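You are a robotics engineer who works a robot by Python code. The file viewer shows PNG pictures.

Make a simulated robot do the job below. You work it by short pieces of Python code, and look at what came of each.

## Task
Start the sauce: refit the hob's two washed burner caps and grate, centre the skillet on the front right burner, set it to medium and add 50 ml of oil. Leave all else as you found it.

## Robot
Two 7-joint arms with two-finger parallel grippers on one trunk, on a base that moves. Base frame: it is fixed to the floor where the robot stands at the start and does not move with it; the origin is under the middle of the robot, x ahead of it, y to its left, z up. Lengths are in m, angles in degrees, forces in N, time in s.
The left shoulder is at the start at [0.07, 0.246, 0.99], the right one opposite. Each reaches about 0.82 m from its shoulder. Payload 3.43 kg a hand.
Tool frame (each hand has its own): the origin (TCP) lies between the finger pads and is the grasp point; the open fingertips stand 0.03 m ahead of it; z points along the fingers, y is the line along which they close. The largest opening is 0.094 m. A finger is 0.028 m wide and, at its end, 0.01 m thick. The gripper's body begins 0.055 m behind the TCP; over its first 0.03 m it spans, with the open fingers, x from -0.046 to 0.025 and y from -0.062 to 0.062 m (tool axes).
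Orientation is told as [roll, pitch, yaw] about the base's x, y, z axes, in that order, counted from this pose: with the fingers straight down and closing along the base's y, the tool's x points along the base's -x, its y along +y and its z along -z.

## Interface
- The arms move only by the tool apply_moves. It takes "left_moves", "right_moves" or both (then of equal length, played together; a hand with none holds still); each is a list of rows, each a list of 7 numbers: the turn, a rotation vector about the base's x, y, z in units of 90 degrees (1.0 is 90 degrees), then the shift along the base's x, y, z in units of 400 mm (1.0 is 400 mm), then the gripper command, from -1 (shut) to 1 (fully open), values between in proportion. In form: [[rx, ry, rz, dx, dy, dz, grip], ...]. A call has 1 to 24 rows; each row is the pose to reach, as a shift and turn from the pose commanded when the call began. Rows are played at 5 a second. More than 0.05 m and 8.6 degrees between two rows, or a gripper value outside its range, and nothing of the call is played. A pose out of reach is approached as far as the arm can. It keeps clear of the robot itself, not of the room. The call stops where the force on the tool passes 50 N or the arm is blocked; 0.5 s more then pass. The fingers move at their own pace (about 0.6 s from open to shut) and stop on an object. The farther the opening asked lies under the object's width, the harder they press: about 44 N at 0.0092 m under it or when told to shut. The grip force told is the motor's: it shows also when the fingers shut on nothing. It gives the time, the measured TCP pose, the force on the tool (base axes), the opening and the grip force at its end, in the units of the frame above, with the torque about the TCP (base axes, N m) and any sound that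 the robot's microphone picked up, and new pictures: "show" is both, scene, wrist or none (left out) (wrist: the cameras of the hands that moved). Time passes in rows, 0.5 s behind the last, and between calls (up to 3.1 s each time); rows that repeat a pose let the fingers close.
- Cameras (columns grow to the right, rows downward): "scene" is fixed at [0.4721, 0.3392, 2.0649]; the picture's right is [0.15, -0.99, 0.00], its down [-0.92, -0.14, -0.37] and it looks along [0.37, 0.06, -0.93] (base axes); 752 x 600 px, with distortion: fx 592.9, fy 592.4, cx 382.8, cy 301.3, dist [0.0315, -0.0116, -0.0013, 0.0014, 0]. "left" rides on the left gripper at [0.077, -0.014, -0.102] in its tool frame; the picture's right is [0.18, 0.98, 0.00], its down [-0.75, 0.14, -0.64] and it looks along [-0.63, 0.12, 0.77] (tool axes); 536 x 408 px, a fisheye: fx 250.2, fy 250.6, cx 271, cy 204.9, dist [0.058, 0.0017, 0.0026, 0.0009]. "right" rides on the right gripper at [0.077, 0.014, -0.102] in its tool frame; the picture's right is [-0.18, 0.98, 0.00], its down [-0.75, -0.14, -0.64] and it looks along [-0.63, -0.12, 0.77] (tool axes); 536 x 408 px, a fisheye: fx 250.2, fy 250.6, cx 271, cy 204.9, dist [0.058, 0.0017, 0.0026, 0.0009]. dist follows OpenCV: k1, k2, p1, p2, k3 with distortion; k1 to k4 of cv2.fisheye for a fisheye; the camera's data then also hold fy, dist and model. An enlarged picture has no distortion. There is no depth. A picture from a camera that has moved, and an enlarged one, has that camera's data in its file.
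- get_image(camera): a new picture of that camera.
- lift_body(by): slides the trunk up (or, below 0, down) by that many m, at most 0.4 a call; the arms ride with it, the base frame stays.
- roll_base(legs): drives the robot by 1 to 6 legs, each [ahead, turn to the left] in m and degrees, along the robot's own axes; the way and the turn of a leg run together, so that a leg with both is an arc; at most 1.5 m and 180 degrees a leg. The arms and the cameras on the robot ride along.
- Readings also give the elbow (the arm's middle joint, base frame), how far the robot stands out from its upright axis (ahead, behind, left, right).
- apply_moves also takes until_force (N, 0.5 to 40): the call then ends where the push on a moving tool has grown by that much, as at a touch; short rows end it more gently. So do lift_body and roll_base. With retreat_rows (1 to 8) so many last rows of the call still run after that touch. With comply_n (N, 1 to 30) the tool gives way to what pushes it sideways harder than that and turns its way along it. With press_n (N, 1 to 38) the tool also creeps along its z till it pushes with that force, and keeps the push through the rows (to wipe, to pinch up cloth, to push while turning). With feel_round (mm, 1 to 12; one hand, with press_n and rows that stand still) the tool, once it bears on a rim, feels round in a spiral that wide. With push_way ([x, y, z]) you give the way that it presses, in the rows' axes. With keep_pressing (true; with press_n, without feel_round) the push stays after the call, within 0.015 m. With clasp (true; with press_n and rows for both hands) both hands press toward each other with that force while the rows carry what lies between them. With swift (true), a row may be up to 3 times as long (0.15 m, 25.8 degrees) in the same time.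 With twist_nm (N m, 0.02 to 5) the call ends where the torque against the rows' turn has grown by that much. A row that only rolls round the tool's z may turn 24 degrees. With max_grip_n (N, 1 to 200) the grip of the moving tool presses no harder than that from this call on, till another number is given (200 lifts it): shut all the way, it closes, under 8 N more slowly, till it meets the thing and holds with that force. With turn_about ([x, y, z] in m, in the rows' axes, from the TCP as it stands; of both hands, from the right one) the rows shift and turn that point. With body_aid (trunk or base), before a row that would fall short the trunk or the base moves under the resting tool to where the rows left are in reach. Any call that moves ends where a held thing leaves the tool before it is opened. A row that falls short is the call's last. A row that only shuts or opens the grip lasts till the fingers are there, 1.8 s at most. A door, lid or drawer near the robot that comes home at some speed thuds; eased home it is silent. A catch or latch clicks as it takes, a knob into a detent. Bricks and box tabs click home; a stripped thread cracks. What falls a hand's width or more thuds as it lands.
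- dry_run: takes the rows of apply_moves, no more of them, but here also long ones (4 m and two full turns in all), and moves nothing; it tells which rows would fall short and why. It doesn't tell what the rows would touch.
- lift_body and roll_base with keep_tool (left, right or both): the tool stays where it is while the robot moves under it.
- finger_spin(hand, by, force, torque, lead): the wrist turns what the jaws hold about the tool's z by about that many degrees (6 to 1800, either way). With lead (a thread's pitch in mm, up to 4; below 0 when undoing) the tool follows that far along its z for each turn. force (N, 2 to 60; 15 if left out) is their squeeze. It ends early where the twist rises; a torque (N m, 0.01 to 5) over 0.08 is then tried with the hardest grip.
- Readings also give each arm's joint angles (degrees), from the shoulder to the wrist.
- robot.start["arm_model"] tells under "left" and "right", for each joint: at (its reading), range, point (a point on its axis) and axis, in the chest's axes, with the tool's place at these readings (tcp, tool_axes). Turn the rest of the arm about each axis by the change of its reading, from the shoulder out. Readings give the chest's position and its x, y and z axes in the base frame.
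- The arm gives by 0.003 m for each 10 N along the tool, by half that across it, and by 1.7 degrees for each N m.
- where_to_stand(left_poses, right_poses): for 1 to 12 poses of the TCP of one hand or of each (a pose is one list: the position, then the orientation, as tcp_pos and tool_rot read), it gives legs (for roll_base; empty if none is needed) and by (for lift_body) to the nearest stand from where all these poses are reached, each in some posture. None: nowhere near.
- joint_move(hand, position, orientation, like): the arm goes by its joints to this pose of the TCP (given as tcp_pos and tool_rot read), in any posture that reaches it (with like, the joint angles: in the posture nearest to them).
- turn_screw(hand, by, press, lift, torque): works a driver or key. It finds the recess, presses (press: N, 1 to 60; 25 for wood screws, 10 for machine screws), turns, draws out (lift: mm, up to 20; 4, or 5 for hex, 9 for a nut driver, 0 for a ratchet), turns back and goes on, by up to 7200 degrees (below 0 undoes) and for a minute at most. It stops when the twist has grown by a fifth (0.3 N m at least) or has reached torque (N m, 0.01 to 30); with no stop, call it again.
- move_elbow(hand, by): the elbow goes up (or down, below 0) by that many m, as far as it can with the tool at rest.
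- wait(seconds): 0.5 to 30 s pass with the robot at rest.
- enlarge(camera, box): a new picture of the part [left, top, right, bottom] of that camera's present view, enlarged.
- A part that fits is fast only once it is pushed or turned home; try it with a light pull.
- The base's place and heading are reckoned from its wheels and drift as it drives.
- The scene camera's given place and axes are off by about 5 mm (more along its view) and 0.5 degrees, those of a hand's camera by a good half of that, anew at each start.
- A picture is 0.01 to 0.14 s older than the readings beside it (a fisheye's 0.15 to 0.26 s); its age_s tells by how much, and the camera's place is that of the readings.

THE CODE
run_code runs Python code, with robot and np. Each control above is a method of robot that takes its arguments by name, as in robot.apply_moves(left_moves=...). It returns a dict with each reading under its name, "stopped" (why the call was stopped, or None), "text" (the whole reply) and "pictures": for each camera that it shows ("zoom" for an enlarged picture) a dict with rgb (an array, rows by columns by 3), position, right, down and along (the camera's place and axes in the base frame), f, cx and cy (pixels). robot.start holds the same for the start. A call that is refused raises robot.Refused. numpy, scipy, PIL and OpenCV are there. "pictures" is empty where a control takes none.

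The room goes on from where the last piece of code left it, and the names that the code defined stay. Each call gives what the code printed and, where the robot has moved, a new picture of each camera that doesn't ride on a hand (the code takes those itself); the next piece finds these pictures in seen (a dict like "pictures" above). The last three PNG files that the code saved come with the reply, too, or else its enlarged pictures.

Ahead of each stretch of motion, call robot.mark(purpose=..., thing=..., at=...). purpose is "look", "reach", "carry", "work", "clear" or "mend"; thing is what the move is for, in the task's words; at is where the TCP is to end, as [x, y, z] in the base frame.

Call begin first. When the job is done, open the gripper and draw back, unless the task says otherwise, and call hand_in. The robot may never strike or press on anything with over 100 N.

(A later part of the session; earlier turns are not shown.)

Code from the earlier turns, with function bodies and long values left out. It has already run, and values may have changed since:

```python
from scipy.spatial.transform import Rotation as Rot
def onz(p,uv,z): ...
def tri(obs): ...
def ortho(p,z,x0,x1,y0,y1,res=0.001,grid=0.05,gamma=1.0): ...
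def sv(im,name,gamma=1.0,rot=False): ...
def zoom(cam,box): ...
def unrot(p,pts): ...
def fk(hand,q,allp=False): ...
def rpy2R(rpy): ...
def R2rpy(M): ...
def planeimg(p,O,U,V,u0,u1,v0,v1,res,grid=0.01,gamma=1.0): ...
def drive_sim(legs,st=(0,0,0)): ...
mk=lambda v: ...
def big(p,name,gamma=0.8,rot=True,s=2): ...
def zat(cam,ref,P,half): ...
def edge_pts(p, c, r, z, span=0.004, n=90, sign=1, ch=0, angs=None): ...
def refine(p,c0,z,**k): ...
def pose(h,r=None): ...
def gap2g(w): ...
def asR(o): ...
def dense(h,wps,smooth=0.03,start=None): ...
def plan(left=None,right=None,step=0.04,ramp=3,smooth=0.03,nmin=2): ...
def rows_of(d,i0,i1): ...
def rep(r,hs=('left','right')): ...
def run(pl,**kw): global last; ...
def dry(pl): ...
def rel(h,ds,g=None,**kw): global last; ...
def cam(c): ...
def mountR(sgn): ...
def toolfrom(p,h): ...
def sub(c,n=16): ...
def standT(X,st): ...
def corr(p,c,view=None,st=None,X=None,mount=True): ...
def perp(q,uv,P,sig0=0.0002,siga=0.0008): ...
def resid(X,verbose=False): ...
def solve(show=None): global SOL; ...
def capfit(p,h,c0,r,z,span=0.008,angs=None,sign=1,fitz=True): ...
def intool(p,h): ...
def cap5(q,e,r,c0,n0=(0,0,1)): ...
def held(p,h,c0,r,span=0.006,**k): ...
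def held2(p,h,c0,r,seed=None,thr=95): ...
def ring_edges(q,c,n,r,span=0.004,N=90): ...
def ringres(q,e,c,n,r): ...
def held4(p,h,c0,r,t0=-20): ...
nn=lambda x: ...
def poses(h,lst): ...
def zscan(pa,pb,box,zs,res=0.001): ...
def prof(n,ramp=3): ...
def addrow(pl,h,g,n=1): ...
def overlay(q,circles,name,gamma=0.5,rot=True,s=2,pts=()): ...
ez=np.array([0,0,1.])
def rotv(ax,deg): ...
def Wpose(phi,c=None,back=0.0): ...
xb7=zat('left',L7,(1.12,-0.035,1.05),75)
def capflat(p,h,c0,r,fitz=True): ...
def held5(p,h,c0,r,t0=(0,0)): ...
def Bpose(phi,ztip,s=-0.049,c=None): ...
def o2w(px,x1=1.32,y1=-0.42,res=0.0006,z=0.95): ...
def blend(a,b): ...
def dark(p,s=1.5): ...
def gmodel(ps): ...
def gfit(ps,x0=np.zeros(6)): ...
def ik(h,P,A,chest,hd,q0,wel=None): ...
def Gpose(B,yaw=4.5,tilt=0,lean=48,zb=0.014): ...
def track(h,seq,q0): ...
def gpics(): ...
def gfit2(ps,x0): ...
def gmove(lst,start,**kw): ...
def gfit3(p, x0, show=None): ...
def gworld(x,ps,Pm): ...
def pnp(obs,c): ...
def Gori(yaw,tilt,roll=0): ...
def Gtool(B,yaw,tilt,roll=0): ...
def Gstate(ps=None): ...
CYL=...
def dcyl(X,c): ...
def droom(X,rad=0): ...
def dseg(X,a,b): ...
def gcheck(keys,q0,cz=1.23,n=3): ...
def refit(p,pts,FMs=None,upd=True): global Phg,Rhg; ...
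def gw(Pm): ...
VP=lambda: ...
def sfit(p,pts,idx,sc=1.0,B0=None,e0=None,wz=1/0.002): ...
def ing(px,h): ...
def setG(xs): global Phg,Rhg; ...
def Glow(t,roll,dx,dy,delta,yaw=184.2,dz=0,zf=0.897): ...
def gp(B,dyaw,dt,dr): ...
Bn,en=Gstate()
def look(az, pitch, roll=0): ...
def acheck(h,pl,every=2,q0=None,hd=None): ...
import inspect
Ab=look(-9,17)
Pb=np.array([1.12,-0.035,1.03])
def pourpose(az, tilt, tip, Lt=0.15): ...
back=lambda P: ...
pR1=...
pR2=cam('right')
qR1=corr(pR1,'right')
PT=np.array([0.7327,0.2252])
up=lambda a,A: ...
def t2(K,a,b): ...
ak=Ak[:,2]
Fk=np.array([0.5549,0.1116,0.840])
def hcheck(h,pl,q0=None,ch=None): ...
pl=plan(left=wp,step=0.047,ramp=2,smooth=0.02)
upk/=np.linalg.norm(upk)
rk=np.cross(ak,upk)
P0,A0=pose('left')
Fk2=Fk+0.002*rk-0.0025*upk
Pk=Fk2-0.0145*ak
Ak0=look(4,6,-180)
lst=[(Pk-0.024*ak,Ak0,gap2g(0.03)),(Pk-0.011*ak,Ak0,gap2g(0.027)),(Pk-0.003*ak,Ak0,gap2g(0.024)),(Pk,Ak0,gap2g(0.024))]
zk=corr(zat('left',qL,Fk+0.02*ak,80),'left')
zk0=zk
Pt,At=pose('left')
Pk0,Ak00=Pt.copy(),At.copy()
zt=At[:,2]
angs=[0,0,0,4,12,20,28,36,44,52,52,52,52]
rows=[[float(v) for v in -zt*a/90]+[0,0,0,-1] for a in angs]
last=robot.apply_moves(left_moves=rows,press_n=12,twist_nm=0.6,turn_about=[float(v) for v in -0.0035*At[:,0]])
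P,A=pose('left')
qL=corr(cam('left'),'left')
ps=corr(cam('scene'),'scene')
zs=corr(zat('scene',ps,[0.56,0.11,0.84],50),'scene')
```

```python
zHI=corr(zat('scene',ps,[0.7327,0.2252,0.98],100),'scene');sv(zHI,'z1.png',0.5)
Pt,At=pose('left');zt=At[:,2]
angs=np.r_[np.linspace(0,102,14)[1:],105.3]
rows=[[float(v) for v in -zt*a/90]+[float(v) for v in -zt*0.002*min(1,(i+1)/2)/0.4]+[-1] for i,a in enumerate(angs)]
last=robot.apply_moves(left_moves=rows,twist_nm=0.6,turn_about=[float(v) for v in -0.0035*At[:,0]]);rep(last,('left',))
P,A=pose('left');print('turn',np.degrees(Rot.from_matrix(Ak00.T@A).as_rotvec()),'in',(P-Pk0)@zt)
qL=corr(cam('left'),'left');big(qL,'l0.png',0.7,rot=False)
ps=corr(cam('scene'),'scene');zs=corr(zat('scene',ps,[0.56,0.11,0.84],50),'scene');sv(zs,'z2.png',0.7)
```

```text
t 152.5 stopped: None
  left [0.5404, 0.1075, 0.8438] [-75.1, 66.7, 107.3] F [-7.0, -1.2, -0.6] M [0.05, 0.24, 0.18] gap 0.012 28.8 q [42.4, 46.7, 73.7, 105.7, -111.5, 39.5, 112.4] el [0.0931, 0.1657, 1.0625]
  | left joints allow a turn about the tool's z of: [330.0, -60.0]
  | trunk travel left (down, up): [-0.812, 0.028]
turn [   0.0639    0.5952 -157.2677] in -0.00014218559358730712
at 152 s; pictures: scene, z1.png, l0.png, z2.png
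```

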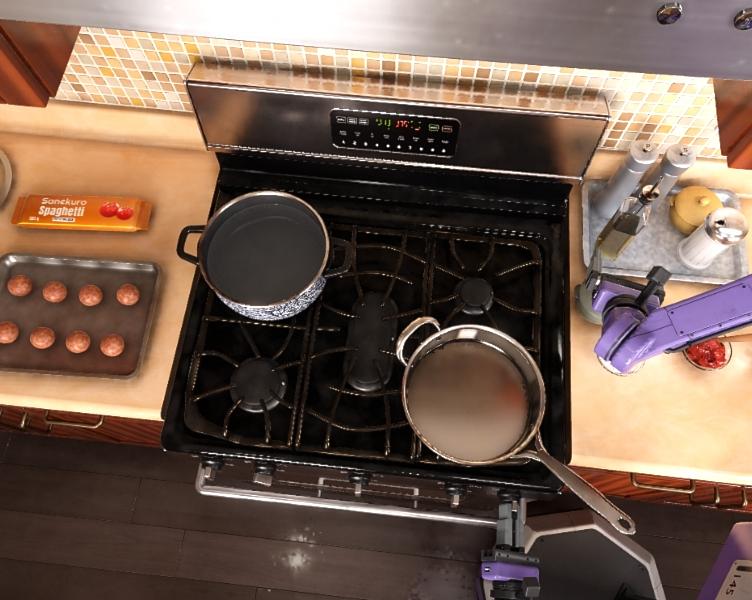

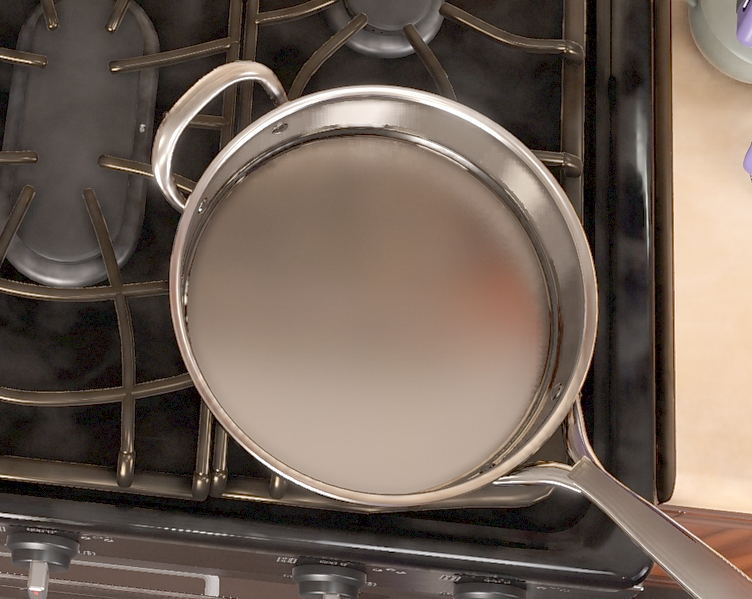

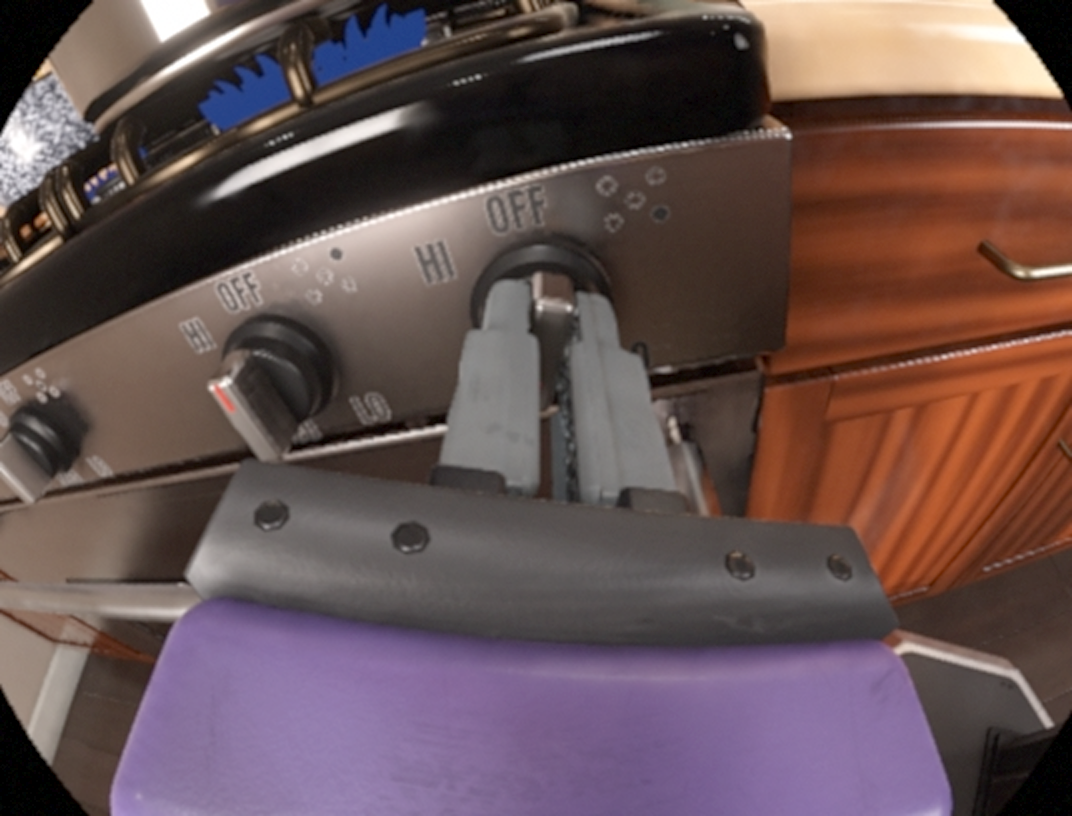

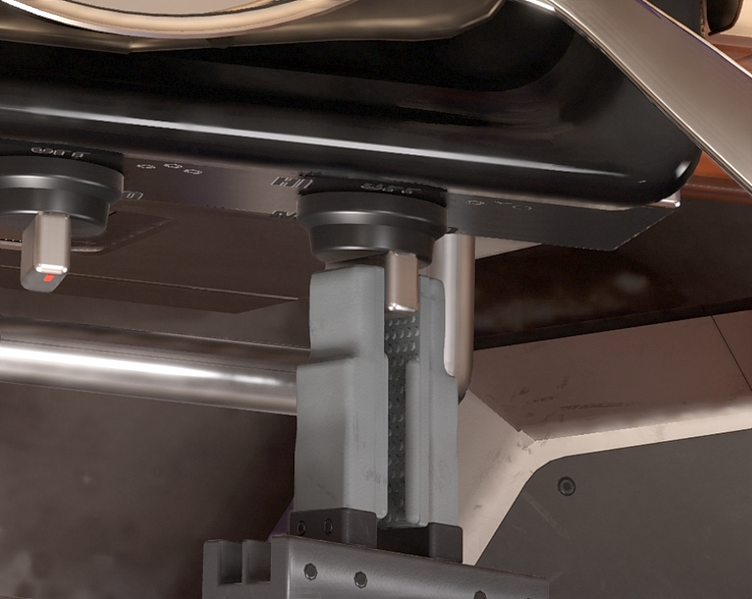

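```python
qR=corr(cam('right'),'right');qRb=qR
zb1=corr(zat('right',qR,[1.11,-0.033,1.03],105),'right');sv(zb1,'z1.png',1.0)
zb2=corr(zat('right',qR,[1.10,-0.033,1.035],48),'right');sv(zb2,'z2.png',1.0)
zb3=corr(zat('right',qR,[1.10,-0.033,0.93],40),'right')
zbs=corr(zat('scene',ps,[1.12,-0.035,1.05],55),'scene');sv(zbs,'z3.png')
print(qR['position'],pose('right'))
```

```text
[ 0.9228 -0.0182  1.1984] (array([ 0.9774, -0.0083,  1.0853]), array([[ 0.4554, -0.165 ,  0.8748],
       [-0.0762, -0.9863, -0.1464],
       [ 0.887 ,  0.    , -0.4617]]))
at 152 s; pictures: z1.png, z2.png, z3.png
```

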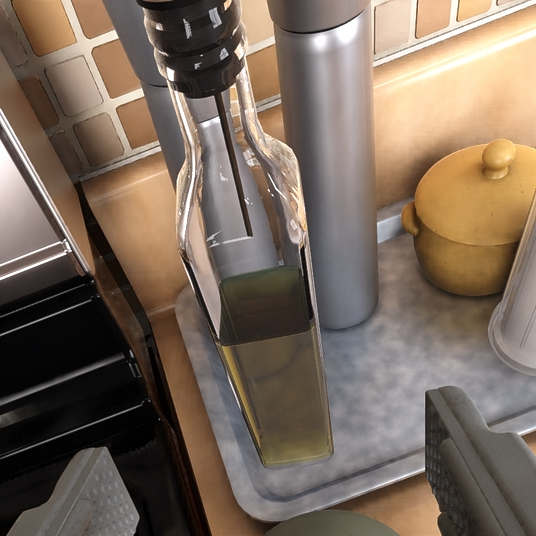

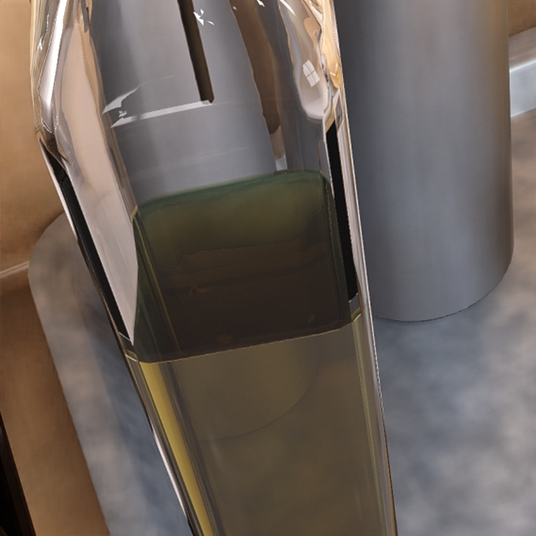

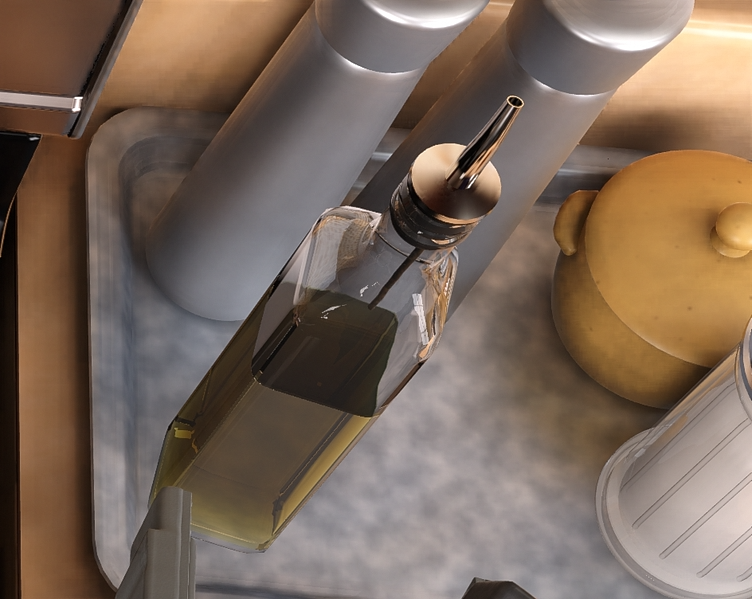

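```python
print(onz(zb1,np.array([(268,468),(298,465),(328,460)],float),0.917).round(4))
print(onz(zbs,np.array([(195,539),(228,547),(260,552)],float),0.917).round(4))
# oil line corners
for a,b in (((140,362),(262,381)),((351,322),(372,417))):
    print(tri([(zb2,np.array([a],float)),(zbs,np.array([b],float))]))
print('vent end',tri([(zb1,np.array([(250,236)],float)),(zbs,np.array([(370,308)],float))]))
for z in (1.03,1.04):
    print(z,onz(zb2,np.array([(140,362),(250,347),(340,328)],float),z).round(4).tolist(),onz(zbs,np.array([(268,386),(315,402),(362,416)],float),z).round(4).tolist())
sv(np.hstack([ortho(zb2,1.035,1.07,1.17,-0.085,0.015,0.0002,0.01),ortho(zbs,1.035,1.07,1.17,-0.085,0.015,0.0002,0.01)]),'o.png')
sv(xb7,'z1.png',1.0,True);print(xb7['position'])
```

```text
[[ 1.0978 -0.0056  0.917 ]
 [ 1.0931 -0.0254  0.917 ]
 [ 1.0899 -0.0453  0.917 ]]
[[ 1.0877 -0.0186  0.917 ]
 [ 1.0864 -0.0313  0.917 ]
 [ 1.0864 -0.0436  0.917 ]]
(array([ 1.0944, -0.0046,  1.0312]), [0.0019, 0.0019])
(array([ 1.0858, -0.0437,  1.0327]), [0.0025, 0.0025])
vent end (array([ 1.1071, -0.0288,  1.0678]), [0.0023, 0.0023])
1.03 [[1.0979, -0.0056, 1.03], [1.0928, -0.0267, 1.03], [1.0903, -0.044, 1.03]] [[1.0918, -0.0057, 1.03], [1.0882, -0.0223, 1.03], [1.0854, -0.0388, 1.03]]
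1.04 [[1.0875, -0.0063, 1.04], [1.0827, -0.0262, 1.04], [1.0804, -0.0425, 1.04]] [[1.0857, -0.0022, 1.04], [1.0822, -0.0187, 1.04], [1.0795, -0.0351, 1.04]]
[0.6819 0.0544 1.1098]
at 152 s; pictures: o.png, z1.png
```

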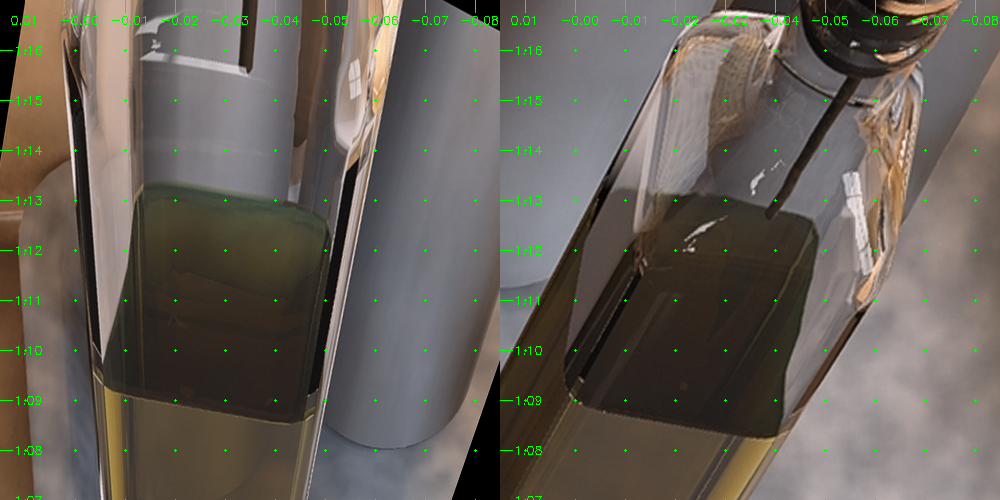

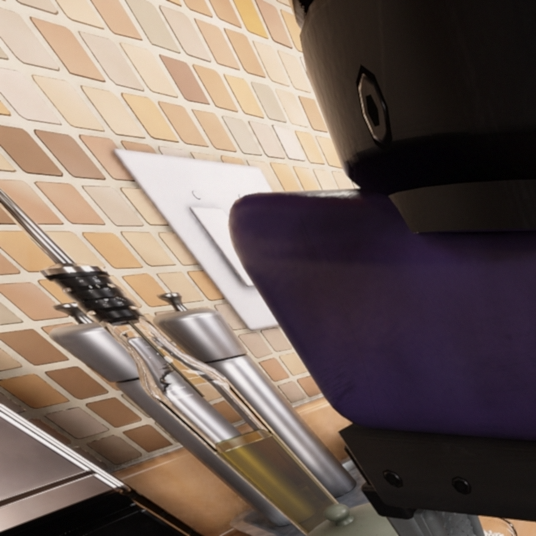

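```python
for uv in ((515,101),(456,181)):
    for z in (1.13,1.14,1.15,1.17,1.18,1.19,1.2): print(z,onz(zbs,np.array([uv],float),z).round(4)[0,:2],end=' | ')
    print()
print('green knob',tri([(corr(pR2,'right'),unrot(pR2,[(484/2,348/2)])),(qR1,unrot(pR1,[(46/2,546/2)]))]))
g_=robot.get_image(camera='right');print(list(g_.keys()),g_['text'])
Bn=rotv(ez,-10)@[1,0,0];Bl=np.cross(ez,Bn)
Bf=np.array([1.0915,-0.0258,1.03])
sv(np.hstack([planeimg(zb1,Bf,-Bl,-ez,-0.04,0.04,-0.06,0.12,0.0002),planeimg(zb2,Bf,-Bl,-ez,-0.04,0.04,-0.06,0.12,0.0002),planeimg(zbs,Bf+[-0.0045,0.003,0],-Bl,-ez,-0.04,0.04,-0.06,0.12,0.0002)]),'o.png')
Ab=look(-10,17);Pb=Bf+0.018*Bn
P0,A0=pose('left')
wl=[(P0-0.04*A0[:,2],A0,gap2g(0.05)),(P0+[-0.11,0.02,0.015],A0,1)]
wr=[(Pb-0.065*Bn+[0,0,0.016],Ab,gap2g(0.08)),(Pb,Ab,gap2g(0.072))]
pl=plan(left=wl,right=wr,step=0.03,ramp=2,smooth=0.015);dry(pl);acheck('right',pl,1)
```

```text
Traceback (most recent call last):
  File "code116", line 2, in <module>
    for z in (1.13,1.14,1.15,1.17,1.18,1.19,1.2): print(z,onz(zbs,np.array([uv],float),z).round(4)[0,:2],end=' | ')
                                                          ~~~~~~~~~~~~~~~~~~~~~~~~~~~~~~~~~~~~~~~~^^^^^^
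IndexError: too many indices for array: array is 1-dimensional, but 2 were indexed
at 152 s; pictures: none, as the robot has not moved
```

```python
for uv in ((515,101),(456,181)):
    for z in (1.13,1.14,1.15,1.17,1.18,1.19,1.2): print(z,onz(zbs,np.array([uv],float),z).round(4)[:2],end=' | ')
    print()
print('green knob',tri([(corr(pR2,'right'),unrot(pR2,[(484/2,348/2)])),(qR1,unrot(pR1,[(46/2,546/2)]))]))
Bn=rotv(ez,-10)@[1,0,0];Bl=np.cross(ez,Bn)
Bf=np.array([1.0915,-0.0258,1.03])
sv(np.hstack([planeimg(zb1,Bf,-Bl,-ez,-0.04,0.04,-0.06,0.12,0.0002),planeimg(zb2,Bf,-Bl,-ez,-0.04,0.04,-0.06,0.12,0.0002),planeimg(zbs,Bf+[-0.0045,0.003,0],-Bl,-ez,-0.04,0.04,-0.06,0.12,0.0002)]),'o.png')
Ab=look(-10,17);Pb=Bf+0.018*Bn
P0,A0=pose('left')
wl=[(P0-0.04*A0[:,2],A0,gap2g(0.05)),(P0+[-0.11,0.02,0.015],A0,1)]
wr=[(Pb-0.065*Bn+[0,0,0.016],Ab,gap2g(0.08)),(Pb,Ab,gap2g(0.072))]
pl=plan(left=wl,right=wr,step=0.03,ramp=2,smooth=0.015);dry(pl);acheck('right',pl,1)
```

```text
1.13 [ 1.1534 -0.049 ] | 1.14 [ 1.1461 -0.0447] | 1.15 [ 1.1387 -0.0405] | 1.17 [ 1.1241 -0.032 ] | 1.18 [ 1.1167 -0.0277] | 1.19 [ 1.1094 -0.0234] | 1.2 [ 1.102  -0.0192] | 
1.13 [ 1.1189 -0.03  ] | 1.14 [ 1.1119 -0.026 ] | 1.15 [ 1.1049 -0.0219] | 1.17 [ 1.091  -0.0138] | 1.18 [ 1.084  -0.0097] | 1.19 [ 1.0771 -0.0057] | 1.2 [ 1.0701 -0.0016] | 
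green knob (array([ 0.9874, -0.0172,  0.9824]), [0.0009, 0.0009])
rows 7 every row is in reach
0 [ 0.99  -0.01   1.078] e0 [ 130.   59.   32.  122.  -88. -129.   -2.] el [ 0.91 -0.26  1.32] wr [0.82 0.02 1.16] zmin 1.053 green 0.053 bottle 0.079 | arm cab 0.061 green 0.096
1 [ 1.015 -0.013  1.064] e0 [ 127.   59.   30.  118.  -95. -127.   -3.] el [ 0.91 -0.26  1.31] wr [0.84 0.02 1.13] zmin 1.040 green 0.040 bottle 0.058 | arm cab 0.065 green 0.067
2 [ 1.039 -0.017  1.049] e0 [ 124.   58.   28.  114. -101. -125.   -3.] el [ 0.92 -0.25  1.3 ] wr [0.86 0.01 1.11] zmin 1.023 green 0.023 bottle 0.039 | arm green 0.038 cab 0.070
3 [ 1.066 -0.021  1.041] e0 [ 123.   59.   27.  110. -107. -119.   -7.] el [ 0.92 -0.26  1.3 ] wr [0.89 0.01 1.1 ] zmin 1.013 green 0.013 bottle 0.024 | arm green 0.025 salt 0.069
4 [ 1.094 -0.026  1.034] e0 [ 122.   60.   26.  106. -112. -113.  -12.] el [ 0.92 -0.26  1.29] wr [0.92 0.01 1.09] zmin 1.006 green 0.006 bottle 0.020 | arm green 0.018 bottle 0.065
5 [ 1.107 -0.028  1.031] e0 [ 122.   60.   25.  104. -114. -110.  -14.] el [ 0.92 -0.26  1.29] wr [0.93 0.   1.09] zmin 1.003 green 0.007 guard 0.018 | arm green 0.015 bottle 0.052
6 [ 1.109 -0.029  1.03 ] e0 [ 122.   60.   25.  104. -114. -109.  -15.] el [ 0.92 -0.26  1.29] wr [0.93 0.   1.09] zmin 1.002 green 0.009 guard 0.017 | arm green 0.015 bottle 0.050
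at 152 s; pictures: scene, o.png
```

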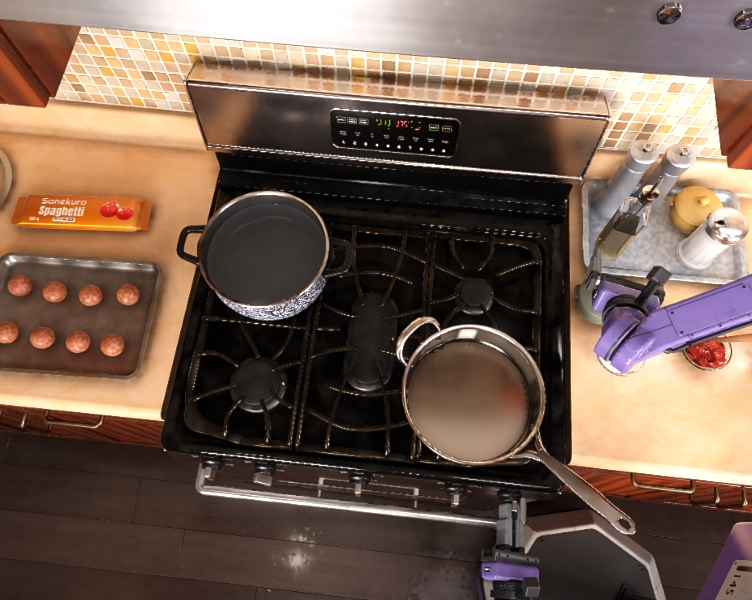

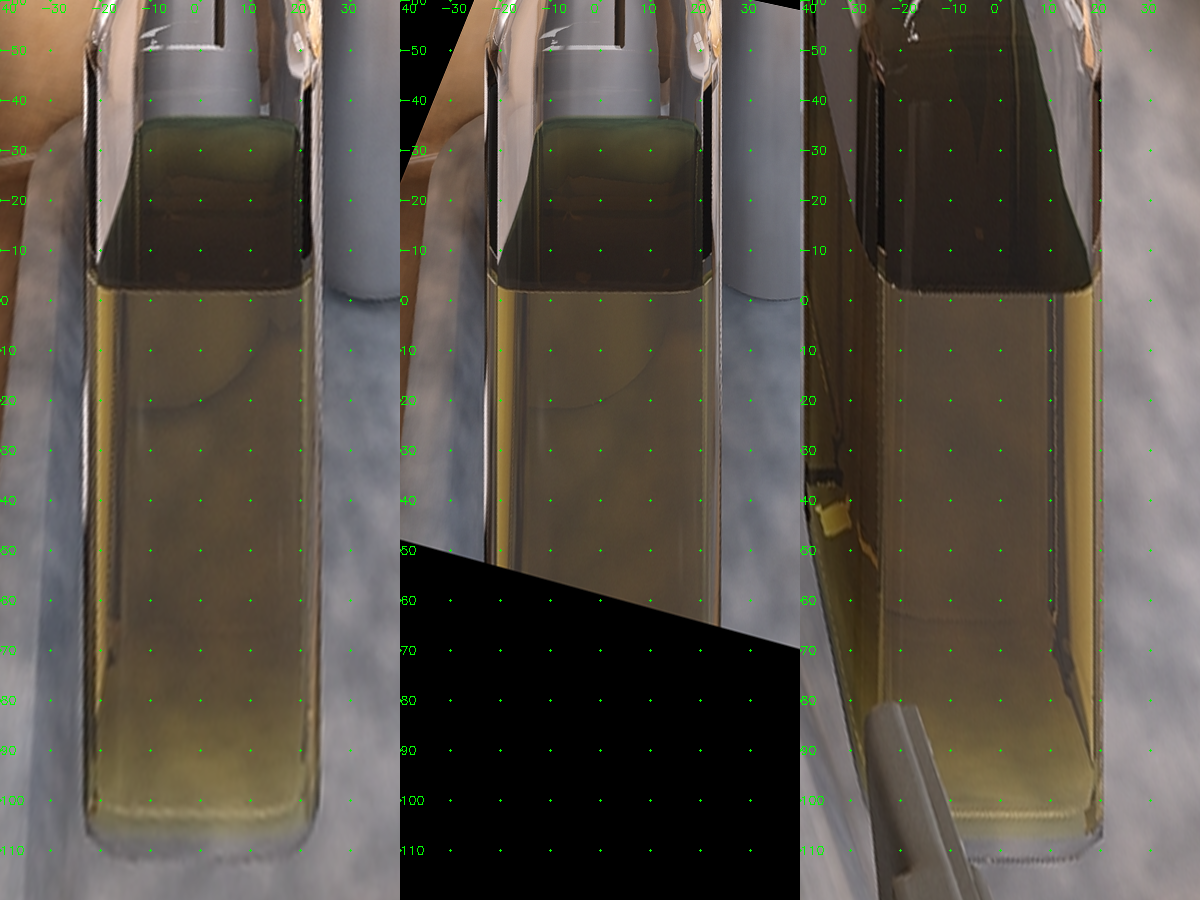

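```python
P0,A0=pose('left');zt=A0[:,2]
Pe=P0-0.09*zt
robot.mark(purpose='clear',thing='front right burner knob',at=[float(x) for x in Pe])
lst=[(P0-0.001*zt,A0,gap2g(0.04)),(P0-0.002*zt,A0,gap2g(0.05)),(P0-0.015*zt,A0,gap2g(0.06)),(P0-0.045*zt,A0,gap2g(0.075)),(P0-0.075*zt,A0,1),(Pe,A0,1)]
r=run(poses('left',lst))
qL=corr(cam('left'),'left');big(qL,'l0.png',0.7,rot=False)
zk=corr(zat('left',qL,Fk+0.02*ak,55),'left');sv(zk,'z1.png',0.7)
sv(np.hstack([planeimg(zk,Fk2,rk,-upk,-0.05,0.05,-0.05,0.05,0.0002,gamma=0.7),planeimg(zk,Fk2+0.0365*ak,rk,-upk,-0.05,0.05,-0.05,0.05,0.0002,gamma=0.7)]),'d1.png')
```

```text
rows 6
t 154.1 stopped: None
  left [0.4539, 0.1031, 0.8535] [-75.1, 66.7, 107.4] F [0.6, -0.8, 0.0] M [-0.03, -0.02, 0.01] gap 0.0942 0.1 q [43.5, 61.2, 67.2, 114.1, -124.6, 45.8, 117.6] el [0.0313, 0.1554, 1.1044]
  | left joints allow a turn about the tool's z of: [320.0, -60.0]
  | trunk travel left (down, up): [-0.812, 0.028]
at 154 s; pictures: scene, l0.png, z1.png, d1.png
```

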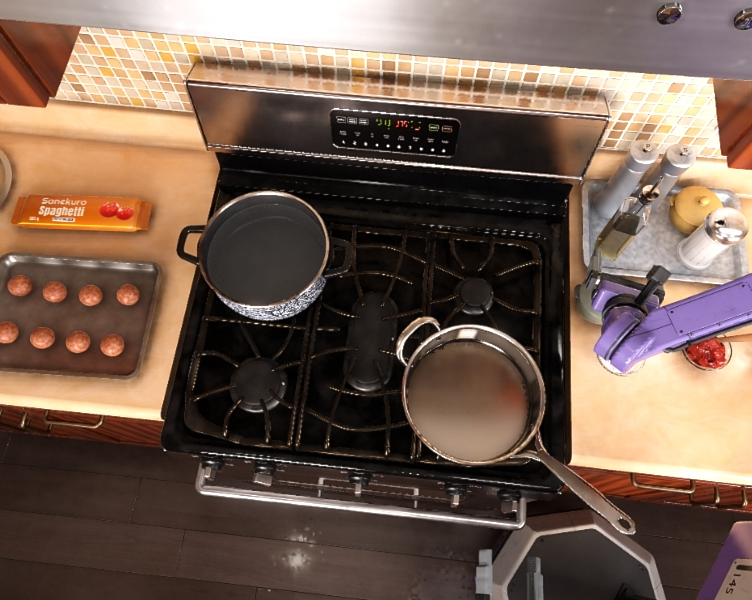

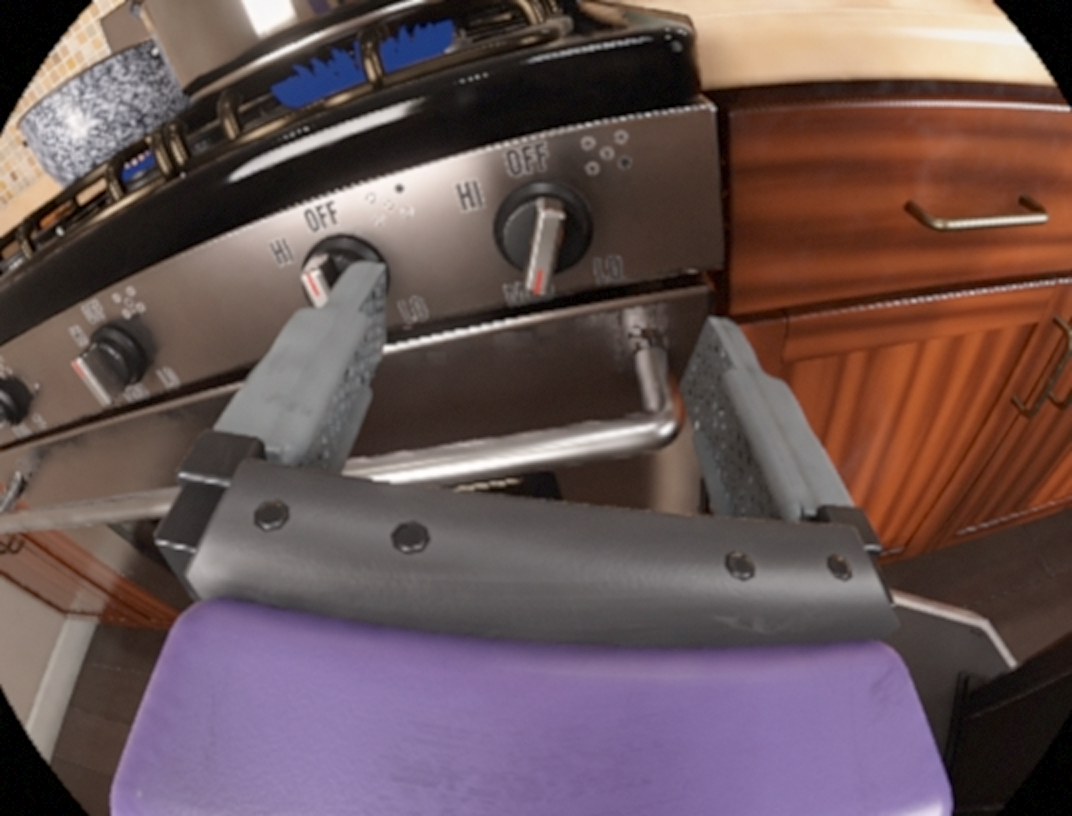

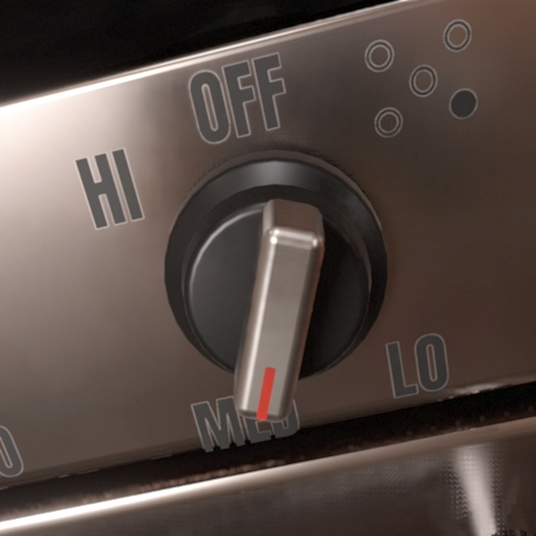

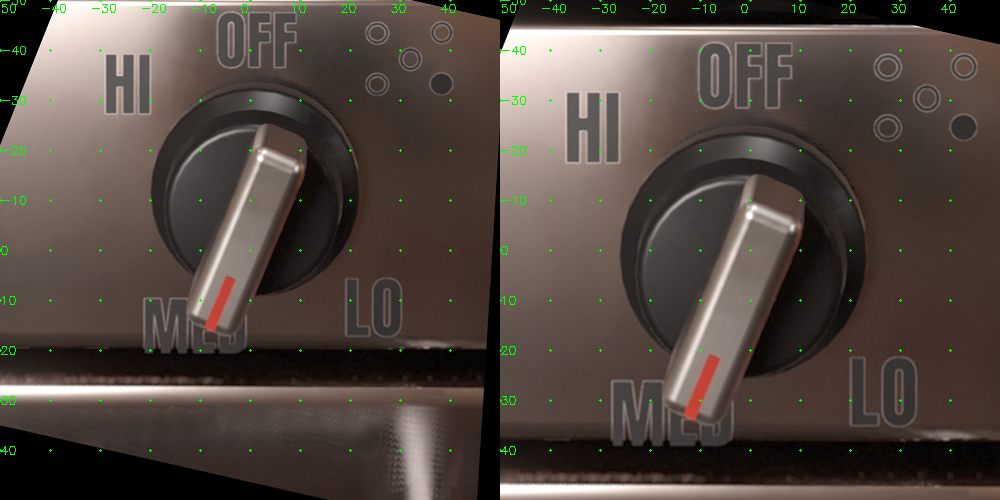

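```python
Pb=Bf+0.0185*Bn-0.0006*Bl
wr=[(Pb-0.065*Bn+[0,0,0.018],Ab,gap2g(0.08)),(Pb,Ab,gap2g(0.068))]
pl=plan(right=wr,step=0.028,ramp=2,smooth=0.015)
robot.mark(purpose='reach',thing='oil bottle',at=[float(x) for x in Pb])
r=run(pl)
qR=corr(cam('right'),'right');big(qR,'r0.png',1.0,rot=False)
zc=corr(zat('right',qR,Bf+[0,0,0.01],130),'right');zc0=zc
sv(planeimg(zc,Bf,-Bl,-ez,-0.06,0.06,-0.07,0.06,0.00016),'o.png')
P,A=pose('right');print(P-Pb,(P-Bf)@Bl)
```

```text
rows 8
t 156.1 stopped: None
  right [1.1096, -0.0299, 1.0299] [-0.7, 73.2, 169.2] F [-0.2, 0.5, 0.6] M [-0.02, 0.0, 0.01] gap 0.0676 0.0 q [121.2, 61.9, 26.2, 104.0, -115.4, -110.1, -14.5] el [0.9213, -0.2675, 1.2879]
  | right joints allow a turn about the tool's z of: [190.0, -170.0]
  | trunk travel left (down, up): [-0.812, 0.028]
[-0.     -0.0003 -0.0001] -0.0008946797715786131
at 156 s; pictures: scene, r0.png, o.png
```

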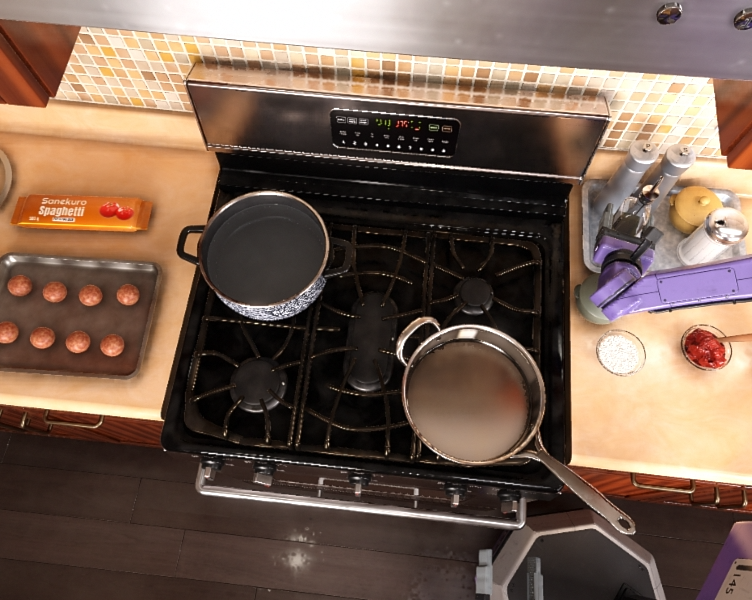

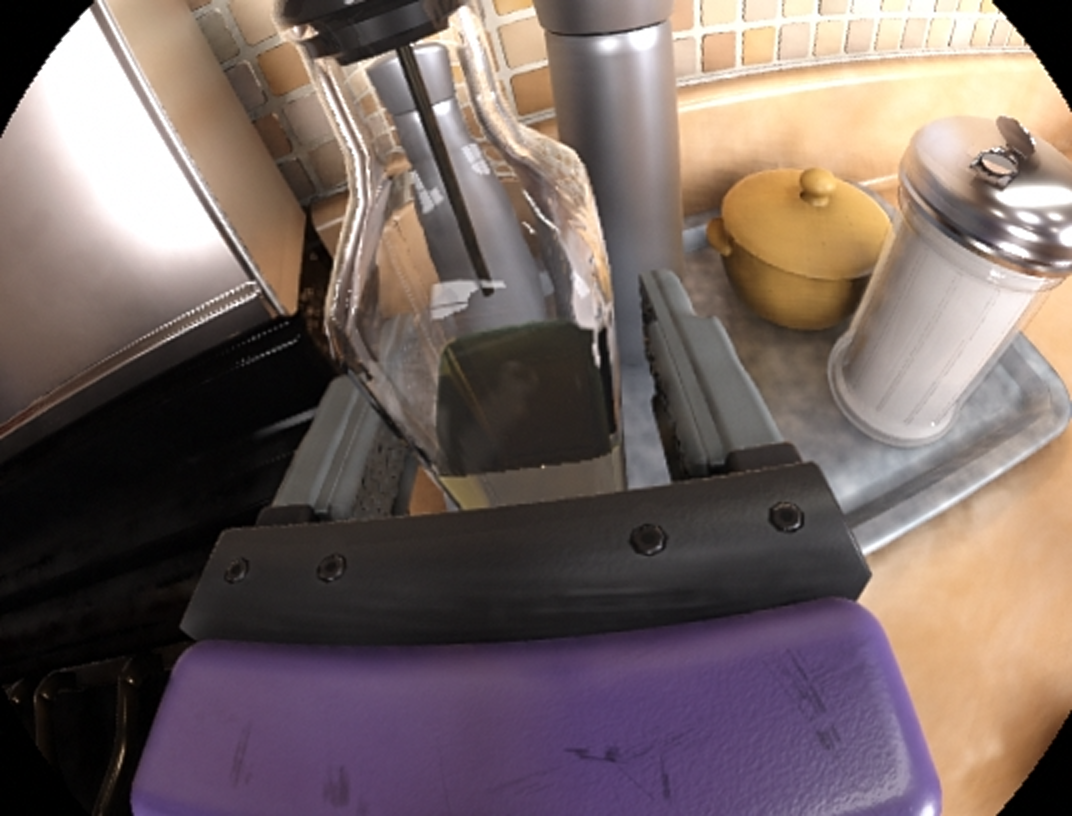

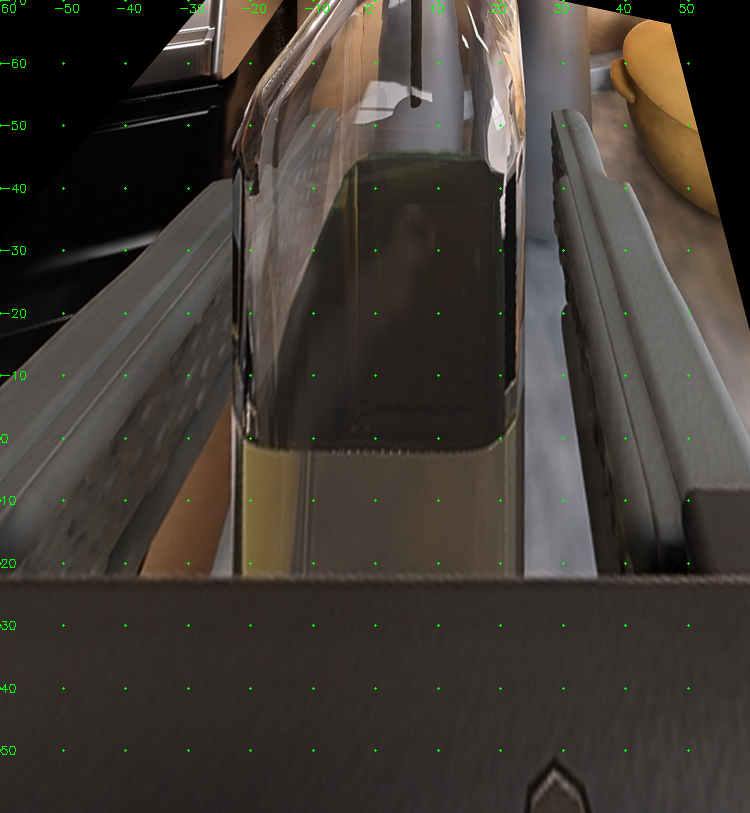

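```python
r=rel('right',[[0,0,0]],-1,max_grip_n=40)
Pbg,Abg=[x.copy() for x in pose('right')]
BOX=[130,40,390,300]
def botimg(res=0.00016):
    z=zoom('right',BOX);q=intool(z,'right') if False else corr(z,'right')
    return z,q
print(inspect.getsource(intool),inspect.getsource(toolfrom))
zraw0,zq0=botimg();sv(zq0,'z1.png')
sv(planeimg(zq0,Bf,-Bl,-ez,-0.06,0.06,-0.07,0.06,0.00016),'o.png')
def pp(tilt,az=70,off=0.05,ztip=1.05):
    ax=rotv(ez,az)@[1,0,0];d=np.cross(ez,ax);Rt=rotv(ax,-tilt);A=Rt@rotv(ez,az+10)@Abg
    P=np.r_[PT,0]-d*(off+0.15)-0.0045*ax;P[2]=max(1.08,ztip-0.157*np.cos(np.radians(tilt)))
    return P,A
wr=[(Pbg+[-0.002,0.002,0.03],Abg,-1),(Pbg+[-0.025,0.035,0.105],rotv(ez,12)@Abg,-1),([1.01,0.12,1.135],pp(15,40)[1],-1),(*pp(60),-1)]
plc=plan(right=wr,step=0.04,ramp=2,smooth=0.02);dry(plc)
CYL.pop('bottle',None);q=acheck('right',plc,1)
BP=np.array([Abg.T@(Bn*(0.0045+a)+Bl*b+ez*c) for a in(-.0235,.0235) for b in(-.0235,.0235) for c in(-0.113,-0.05,0.045)]+[Abg.T@(Bn*0.0045+ez*0.157)])
for i in range(len(plc['right']['P'])):
    X=BP@plc['right']['A'][i].T+plc['right']['P'][i];print(i,'bottle zmin %.3f'%X[:,2].min(),droom(X))
plp=poses('right',[(*pp(t),-1) for t in (68,76,84,92,100,108,116)]);acheck('right',plp,1,q)
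```

```text
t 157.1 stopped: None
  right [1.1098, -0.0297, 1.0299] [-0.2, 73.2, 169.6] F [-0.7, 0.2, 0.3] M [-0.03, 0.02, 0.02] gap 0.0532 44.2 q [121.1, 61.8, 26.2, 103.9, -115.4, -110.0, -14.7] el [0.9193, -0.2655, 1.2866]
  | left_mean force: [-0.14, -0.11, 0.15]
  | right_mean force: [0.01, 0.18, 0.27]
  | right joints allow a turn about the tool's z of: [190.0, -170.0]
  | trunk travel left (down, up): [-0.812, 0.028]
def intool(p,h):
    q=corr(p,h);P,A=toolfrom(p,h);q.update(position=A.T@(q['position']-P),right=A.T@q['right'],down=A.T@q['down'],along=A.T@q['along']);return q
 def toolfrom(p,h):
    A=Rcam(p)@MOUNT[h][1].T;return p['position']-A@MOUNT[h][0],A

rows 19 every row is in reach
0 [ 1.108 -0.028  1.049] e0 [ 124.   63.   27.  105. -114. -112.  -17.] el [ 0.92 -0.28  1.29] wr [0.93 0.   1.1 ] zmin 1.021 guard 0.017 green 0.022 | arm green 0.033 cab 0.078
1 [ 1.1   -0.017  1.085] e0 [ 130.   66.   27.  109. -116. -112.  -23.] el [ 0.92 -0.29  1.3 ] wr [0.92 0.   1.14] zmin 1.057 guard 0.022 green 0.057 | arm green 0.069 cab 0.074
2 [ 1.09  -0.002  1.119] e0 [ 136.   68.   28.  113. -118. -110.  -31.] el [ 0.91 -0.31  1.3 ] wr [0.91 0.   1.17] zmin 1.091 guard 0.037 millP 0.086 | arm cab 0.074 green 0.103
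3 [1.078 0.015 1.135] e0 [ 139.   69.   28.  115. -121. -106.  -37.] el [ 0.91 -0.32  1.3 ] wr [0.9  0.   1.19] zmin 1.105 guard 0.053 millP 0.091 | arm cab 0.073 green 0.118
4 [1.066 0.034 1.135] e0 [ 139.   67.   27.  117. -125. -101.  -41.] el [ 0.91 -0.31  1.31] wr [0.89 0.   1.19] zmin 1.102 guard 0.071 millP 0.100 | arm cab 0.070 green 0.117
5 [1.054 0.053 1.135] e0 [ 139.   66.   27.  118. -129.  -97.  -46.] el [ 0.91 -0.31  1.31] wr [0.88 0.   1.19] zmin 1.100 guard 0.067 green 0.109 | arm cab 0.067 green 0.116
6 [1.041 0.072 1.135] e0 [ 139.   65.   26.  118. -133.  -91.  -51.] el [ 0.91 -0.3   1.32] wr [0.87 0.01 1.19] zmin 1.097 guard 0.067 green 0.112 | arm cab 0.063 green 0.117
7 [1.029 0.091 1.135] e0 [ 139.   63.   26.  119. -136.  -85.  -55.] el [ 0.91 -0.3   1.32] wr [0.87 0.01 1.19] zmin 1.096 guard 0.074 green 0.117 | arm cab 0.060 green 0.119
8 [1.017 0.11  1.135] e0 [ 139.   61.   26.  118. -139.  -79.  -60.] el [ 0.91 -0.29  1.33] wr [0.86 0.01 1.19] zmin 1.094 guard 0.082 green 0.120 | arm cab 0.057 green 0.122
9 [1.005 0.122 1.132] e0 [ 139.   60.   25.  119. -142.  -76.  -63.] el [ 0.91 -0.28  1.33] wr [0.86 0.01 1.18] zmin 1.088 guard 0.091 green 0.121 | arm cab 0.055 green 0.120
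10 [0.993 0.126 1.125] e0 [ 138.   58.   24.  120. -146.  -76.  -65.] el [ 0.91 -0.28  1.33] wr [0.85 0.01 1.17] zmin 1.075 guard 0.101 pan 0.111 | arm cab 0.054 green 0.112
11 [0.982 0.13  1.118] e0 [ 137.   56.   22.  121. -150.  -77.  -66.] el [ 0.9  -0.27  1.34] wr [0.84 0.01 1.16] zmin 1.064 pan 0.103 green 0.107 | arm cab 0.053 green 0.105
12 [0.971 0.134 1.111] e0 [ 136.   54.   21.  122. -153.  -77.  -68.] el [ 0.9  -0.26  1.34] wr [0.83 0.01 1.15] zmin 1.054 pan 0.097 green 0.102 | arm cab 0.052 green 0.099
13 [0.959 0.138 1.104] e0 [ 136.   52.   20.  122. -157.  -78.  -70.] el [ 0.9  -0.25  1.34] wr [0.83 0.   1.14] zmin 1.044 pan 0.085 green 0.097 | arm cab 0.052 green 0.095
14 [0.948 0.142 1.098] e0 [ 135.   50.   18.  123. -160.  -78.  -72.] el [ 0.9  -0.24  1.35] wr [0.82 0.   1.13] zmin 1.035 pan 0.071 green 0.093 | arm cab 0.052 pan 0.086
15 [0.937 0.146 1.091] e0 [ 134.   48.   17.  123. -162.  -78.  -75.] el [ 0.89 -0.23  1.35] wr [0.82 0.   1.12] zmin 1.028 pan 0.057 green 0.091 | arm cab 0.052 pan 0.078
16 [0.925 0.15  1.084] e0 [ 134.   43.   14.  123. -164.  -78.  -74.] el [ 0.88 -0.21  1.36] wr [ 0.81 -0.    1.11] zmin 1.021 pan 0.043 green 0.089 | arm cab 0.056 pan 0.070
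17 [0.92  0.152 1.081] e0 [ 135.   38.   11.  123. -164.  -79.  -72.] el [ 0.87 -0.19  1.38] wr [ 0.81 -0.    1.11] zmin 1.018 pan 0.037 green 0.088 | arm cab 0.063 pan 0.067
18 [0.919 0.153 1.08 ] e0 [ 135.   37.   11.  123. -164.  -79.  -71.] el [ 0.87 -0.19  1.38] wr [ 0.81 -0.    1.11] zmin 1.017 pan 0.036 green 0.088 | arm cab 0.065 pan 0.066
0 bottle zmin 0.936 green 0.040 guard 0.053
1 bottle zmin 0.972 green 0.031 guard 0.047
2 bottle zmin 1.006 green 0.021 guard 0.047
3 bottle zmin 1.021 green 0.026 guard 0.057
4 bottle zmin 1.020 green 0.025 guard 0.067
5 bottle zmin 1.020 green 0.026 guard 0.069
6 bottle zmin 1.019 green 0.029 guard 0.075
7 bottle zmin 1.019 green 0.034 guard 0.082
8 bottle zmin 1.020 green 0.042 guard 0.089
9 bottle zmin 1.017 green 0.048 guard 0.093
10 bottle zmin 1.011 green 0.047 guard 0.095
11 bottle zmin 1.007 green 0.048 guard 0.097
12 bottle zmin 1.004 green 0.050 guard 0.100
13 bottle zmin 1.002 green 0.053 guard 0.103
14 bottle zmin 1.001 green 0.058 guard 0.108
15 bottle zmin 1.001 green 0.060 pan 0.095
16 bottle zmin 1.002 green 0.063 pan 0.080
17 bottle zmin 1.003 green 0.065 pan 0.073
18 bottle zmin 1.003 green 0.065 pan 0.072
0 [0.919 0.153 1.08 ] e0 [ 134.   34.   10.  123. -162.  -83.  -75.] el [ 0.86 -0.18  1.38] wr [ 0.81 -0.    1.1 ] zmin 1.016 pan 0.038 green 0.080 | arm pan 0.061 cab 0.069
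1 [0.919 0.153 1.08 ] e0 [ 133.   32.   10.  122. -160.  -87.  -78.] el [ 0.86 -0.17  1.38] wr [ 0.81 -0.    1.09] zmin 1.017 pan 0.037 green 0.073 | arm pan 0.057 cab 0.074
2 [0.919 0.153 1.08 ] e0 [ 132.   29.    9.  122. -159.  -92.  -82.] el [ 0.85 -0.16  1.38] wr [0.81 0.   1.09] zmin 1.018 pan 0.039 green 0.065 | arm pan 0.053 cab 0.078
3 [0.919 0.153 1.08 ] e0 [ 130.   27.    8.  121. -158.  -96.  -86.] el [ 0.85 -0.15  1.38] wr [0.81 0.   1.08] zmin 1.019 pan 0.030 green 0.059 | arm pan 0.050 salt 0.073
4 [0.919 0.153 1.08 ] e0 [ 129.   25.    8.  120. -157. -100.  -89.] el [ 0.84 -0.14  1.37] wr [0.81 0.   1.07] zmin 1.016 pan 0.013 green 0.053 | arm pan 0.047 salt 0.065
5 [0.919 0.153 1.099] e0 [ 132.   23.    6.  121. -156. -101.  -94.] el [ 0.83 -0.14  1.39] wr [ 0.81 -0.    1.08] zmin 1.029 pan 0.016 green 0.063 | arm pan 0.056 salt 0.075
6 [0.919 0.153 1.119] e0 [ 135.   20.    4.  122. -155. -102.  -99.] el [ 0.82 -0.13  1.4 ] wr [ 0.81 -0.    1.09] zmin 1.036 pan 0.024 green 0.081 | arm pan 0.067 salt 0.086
at 157 s; pictures: scene, z1.png, o.png
```

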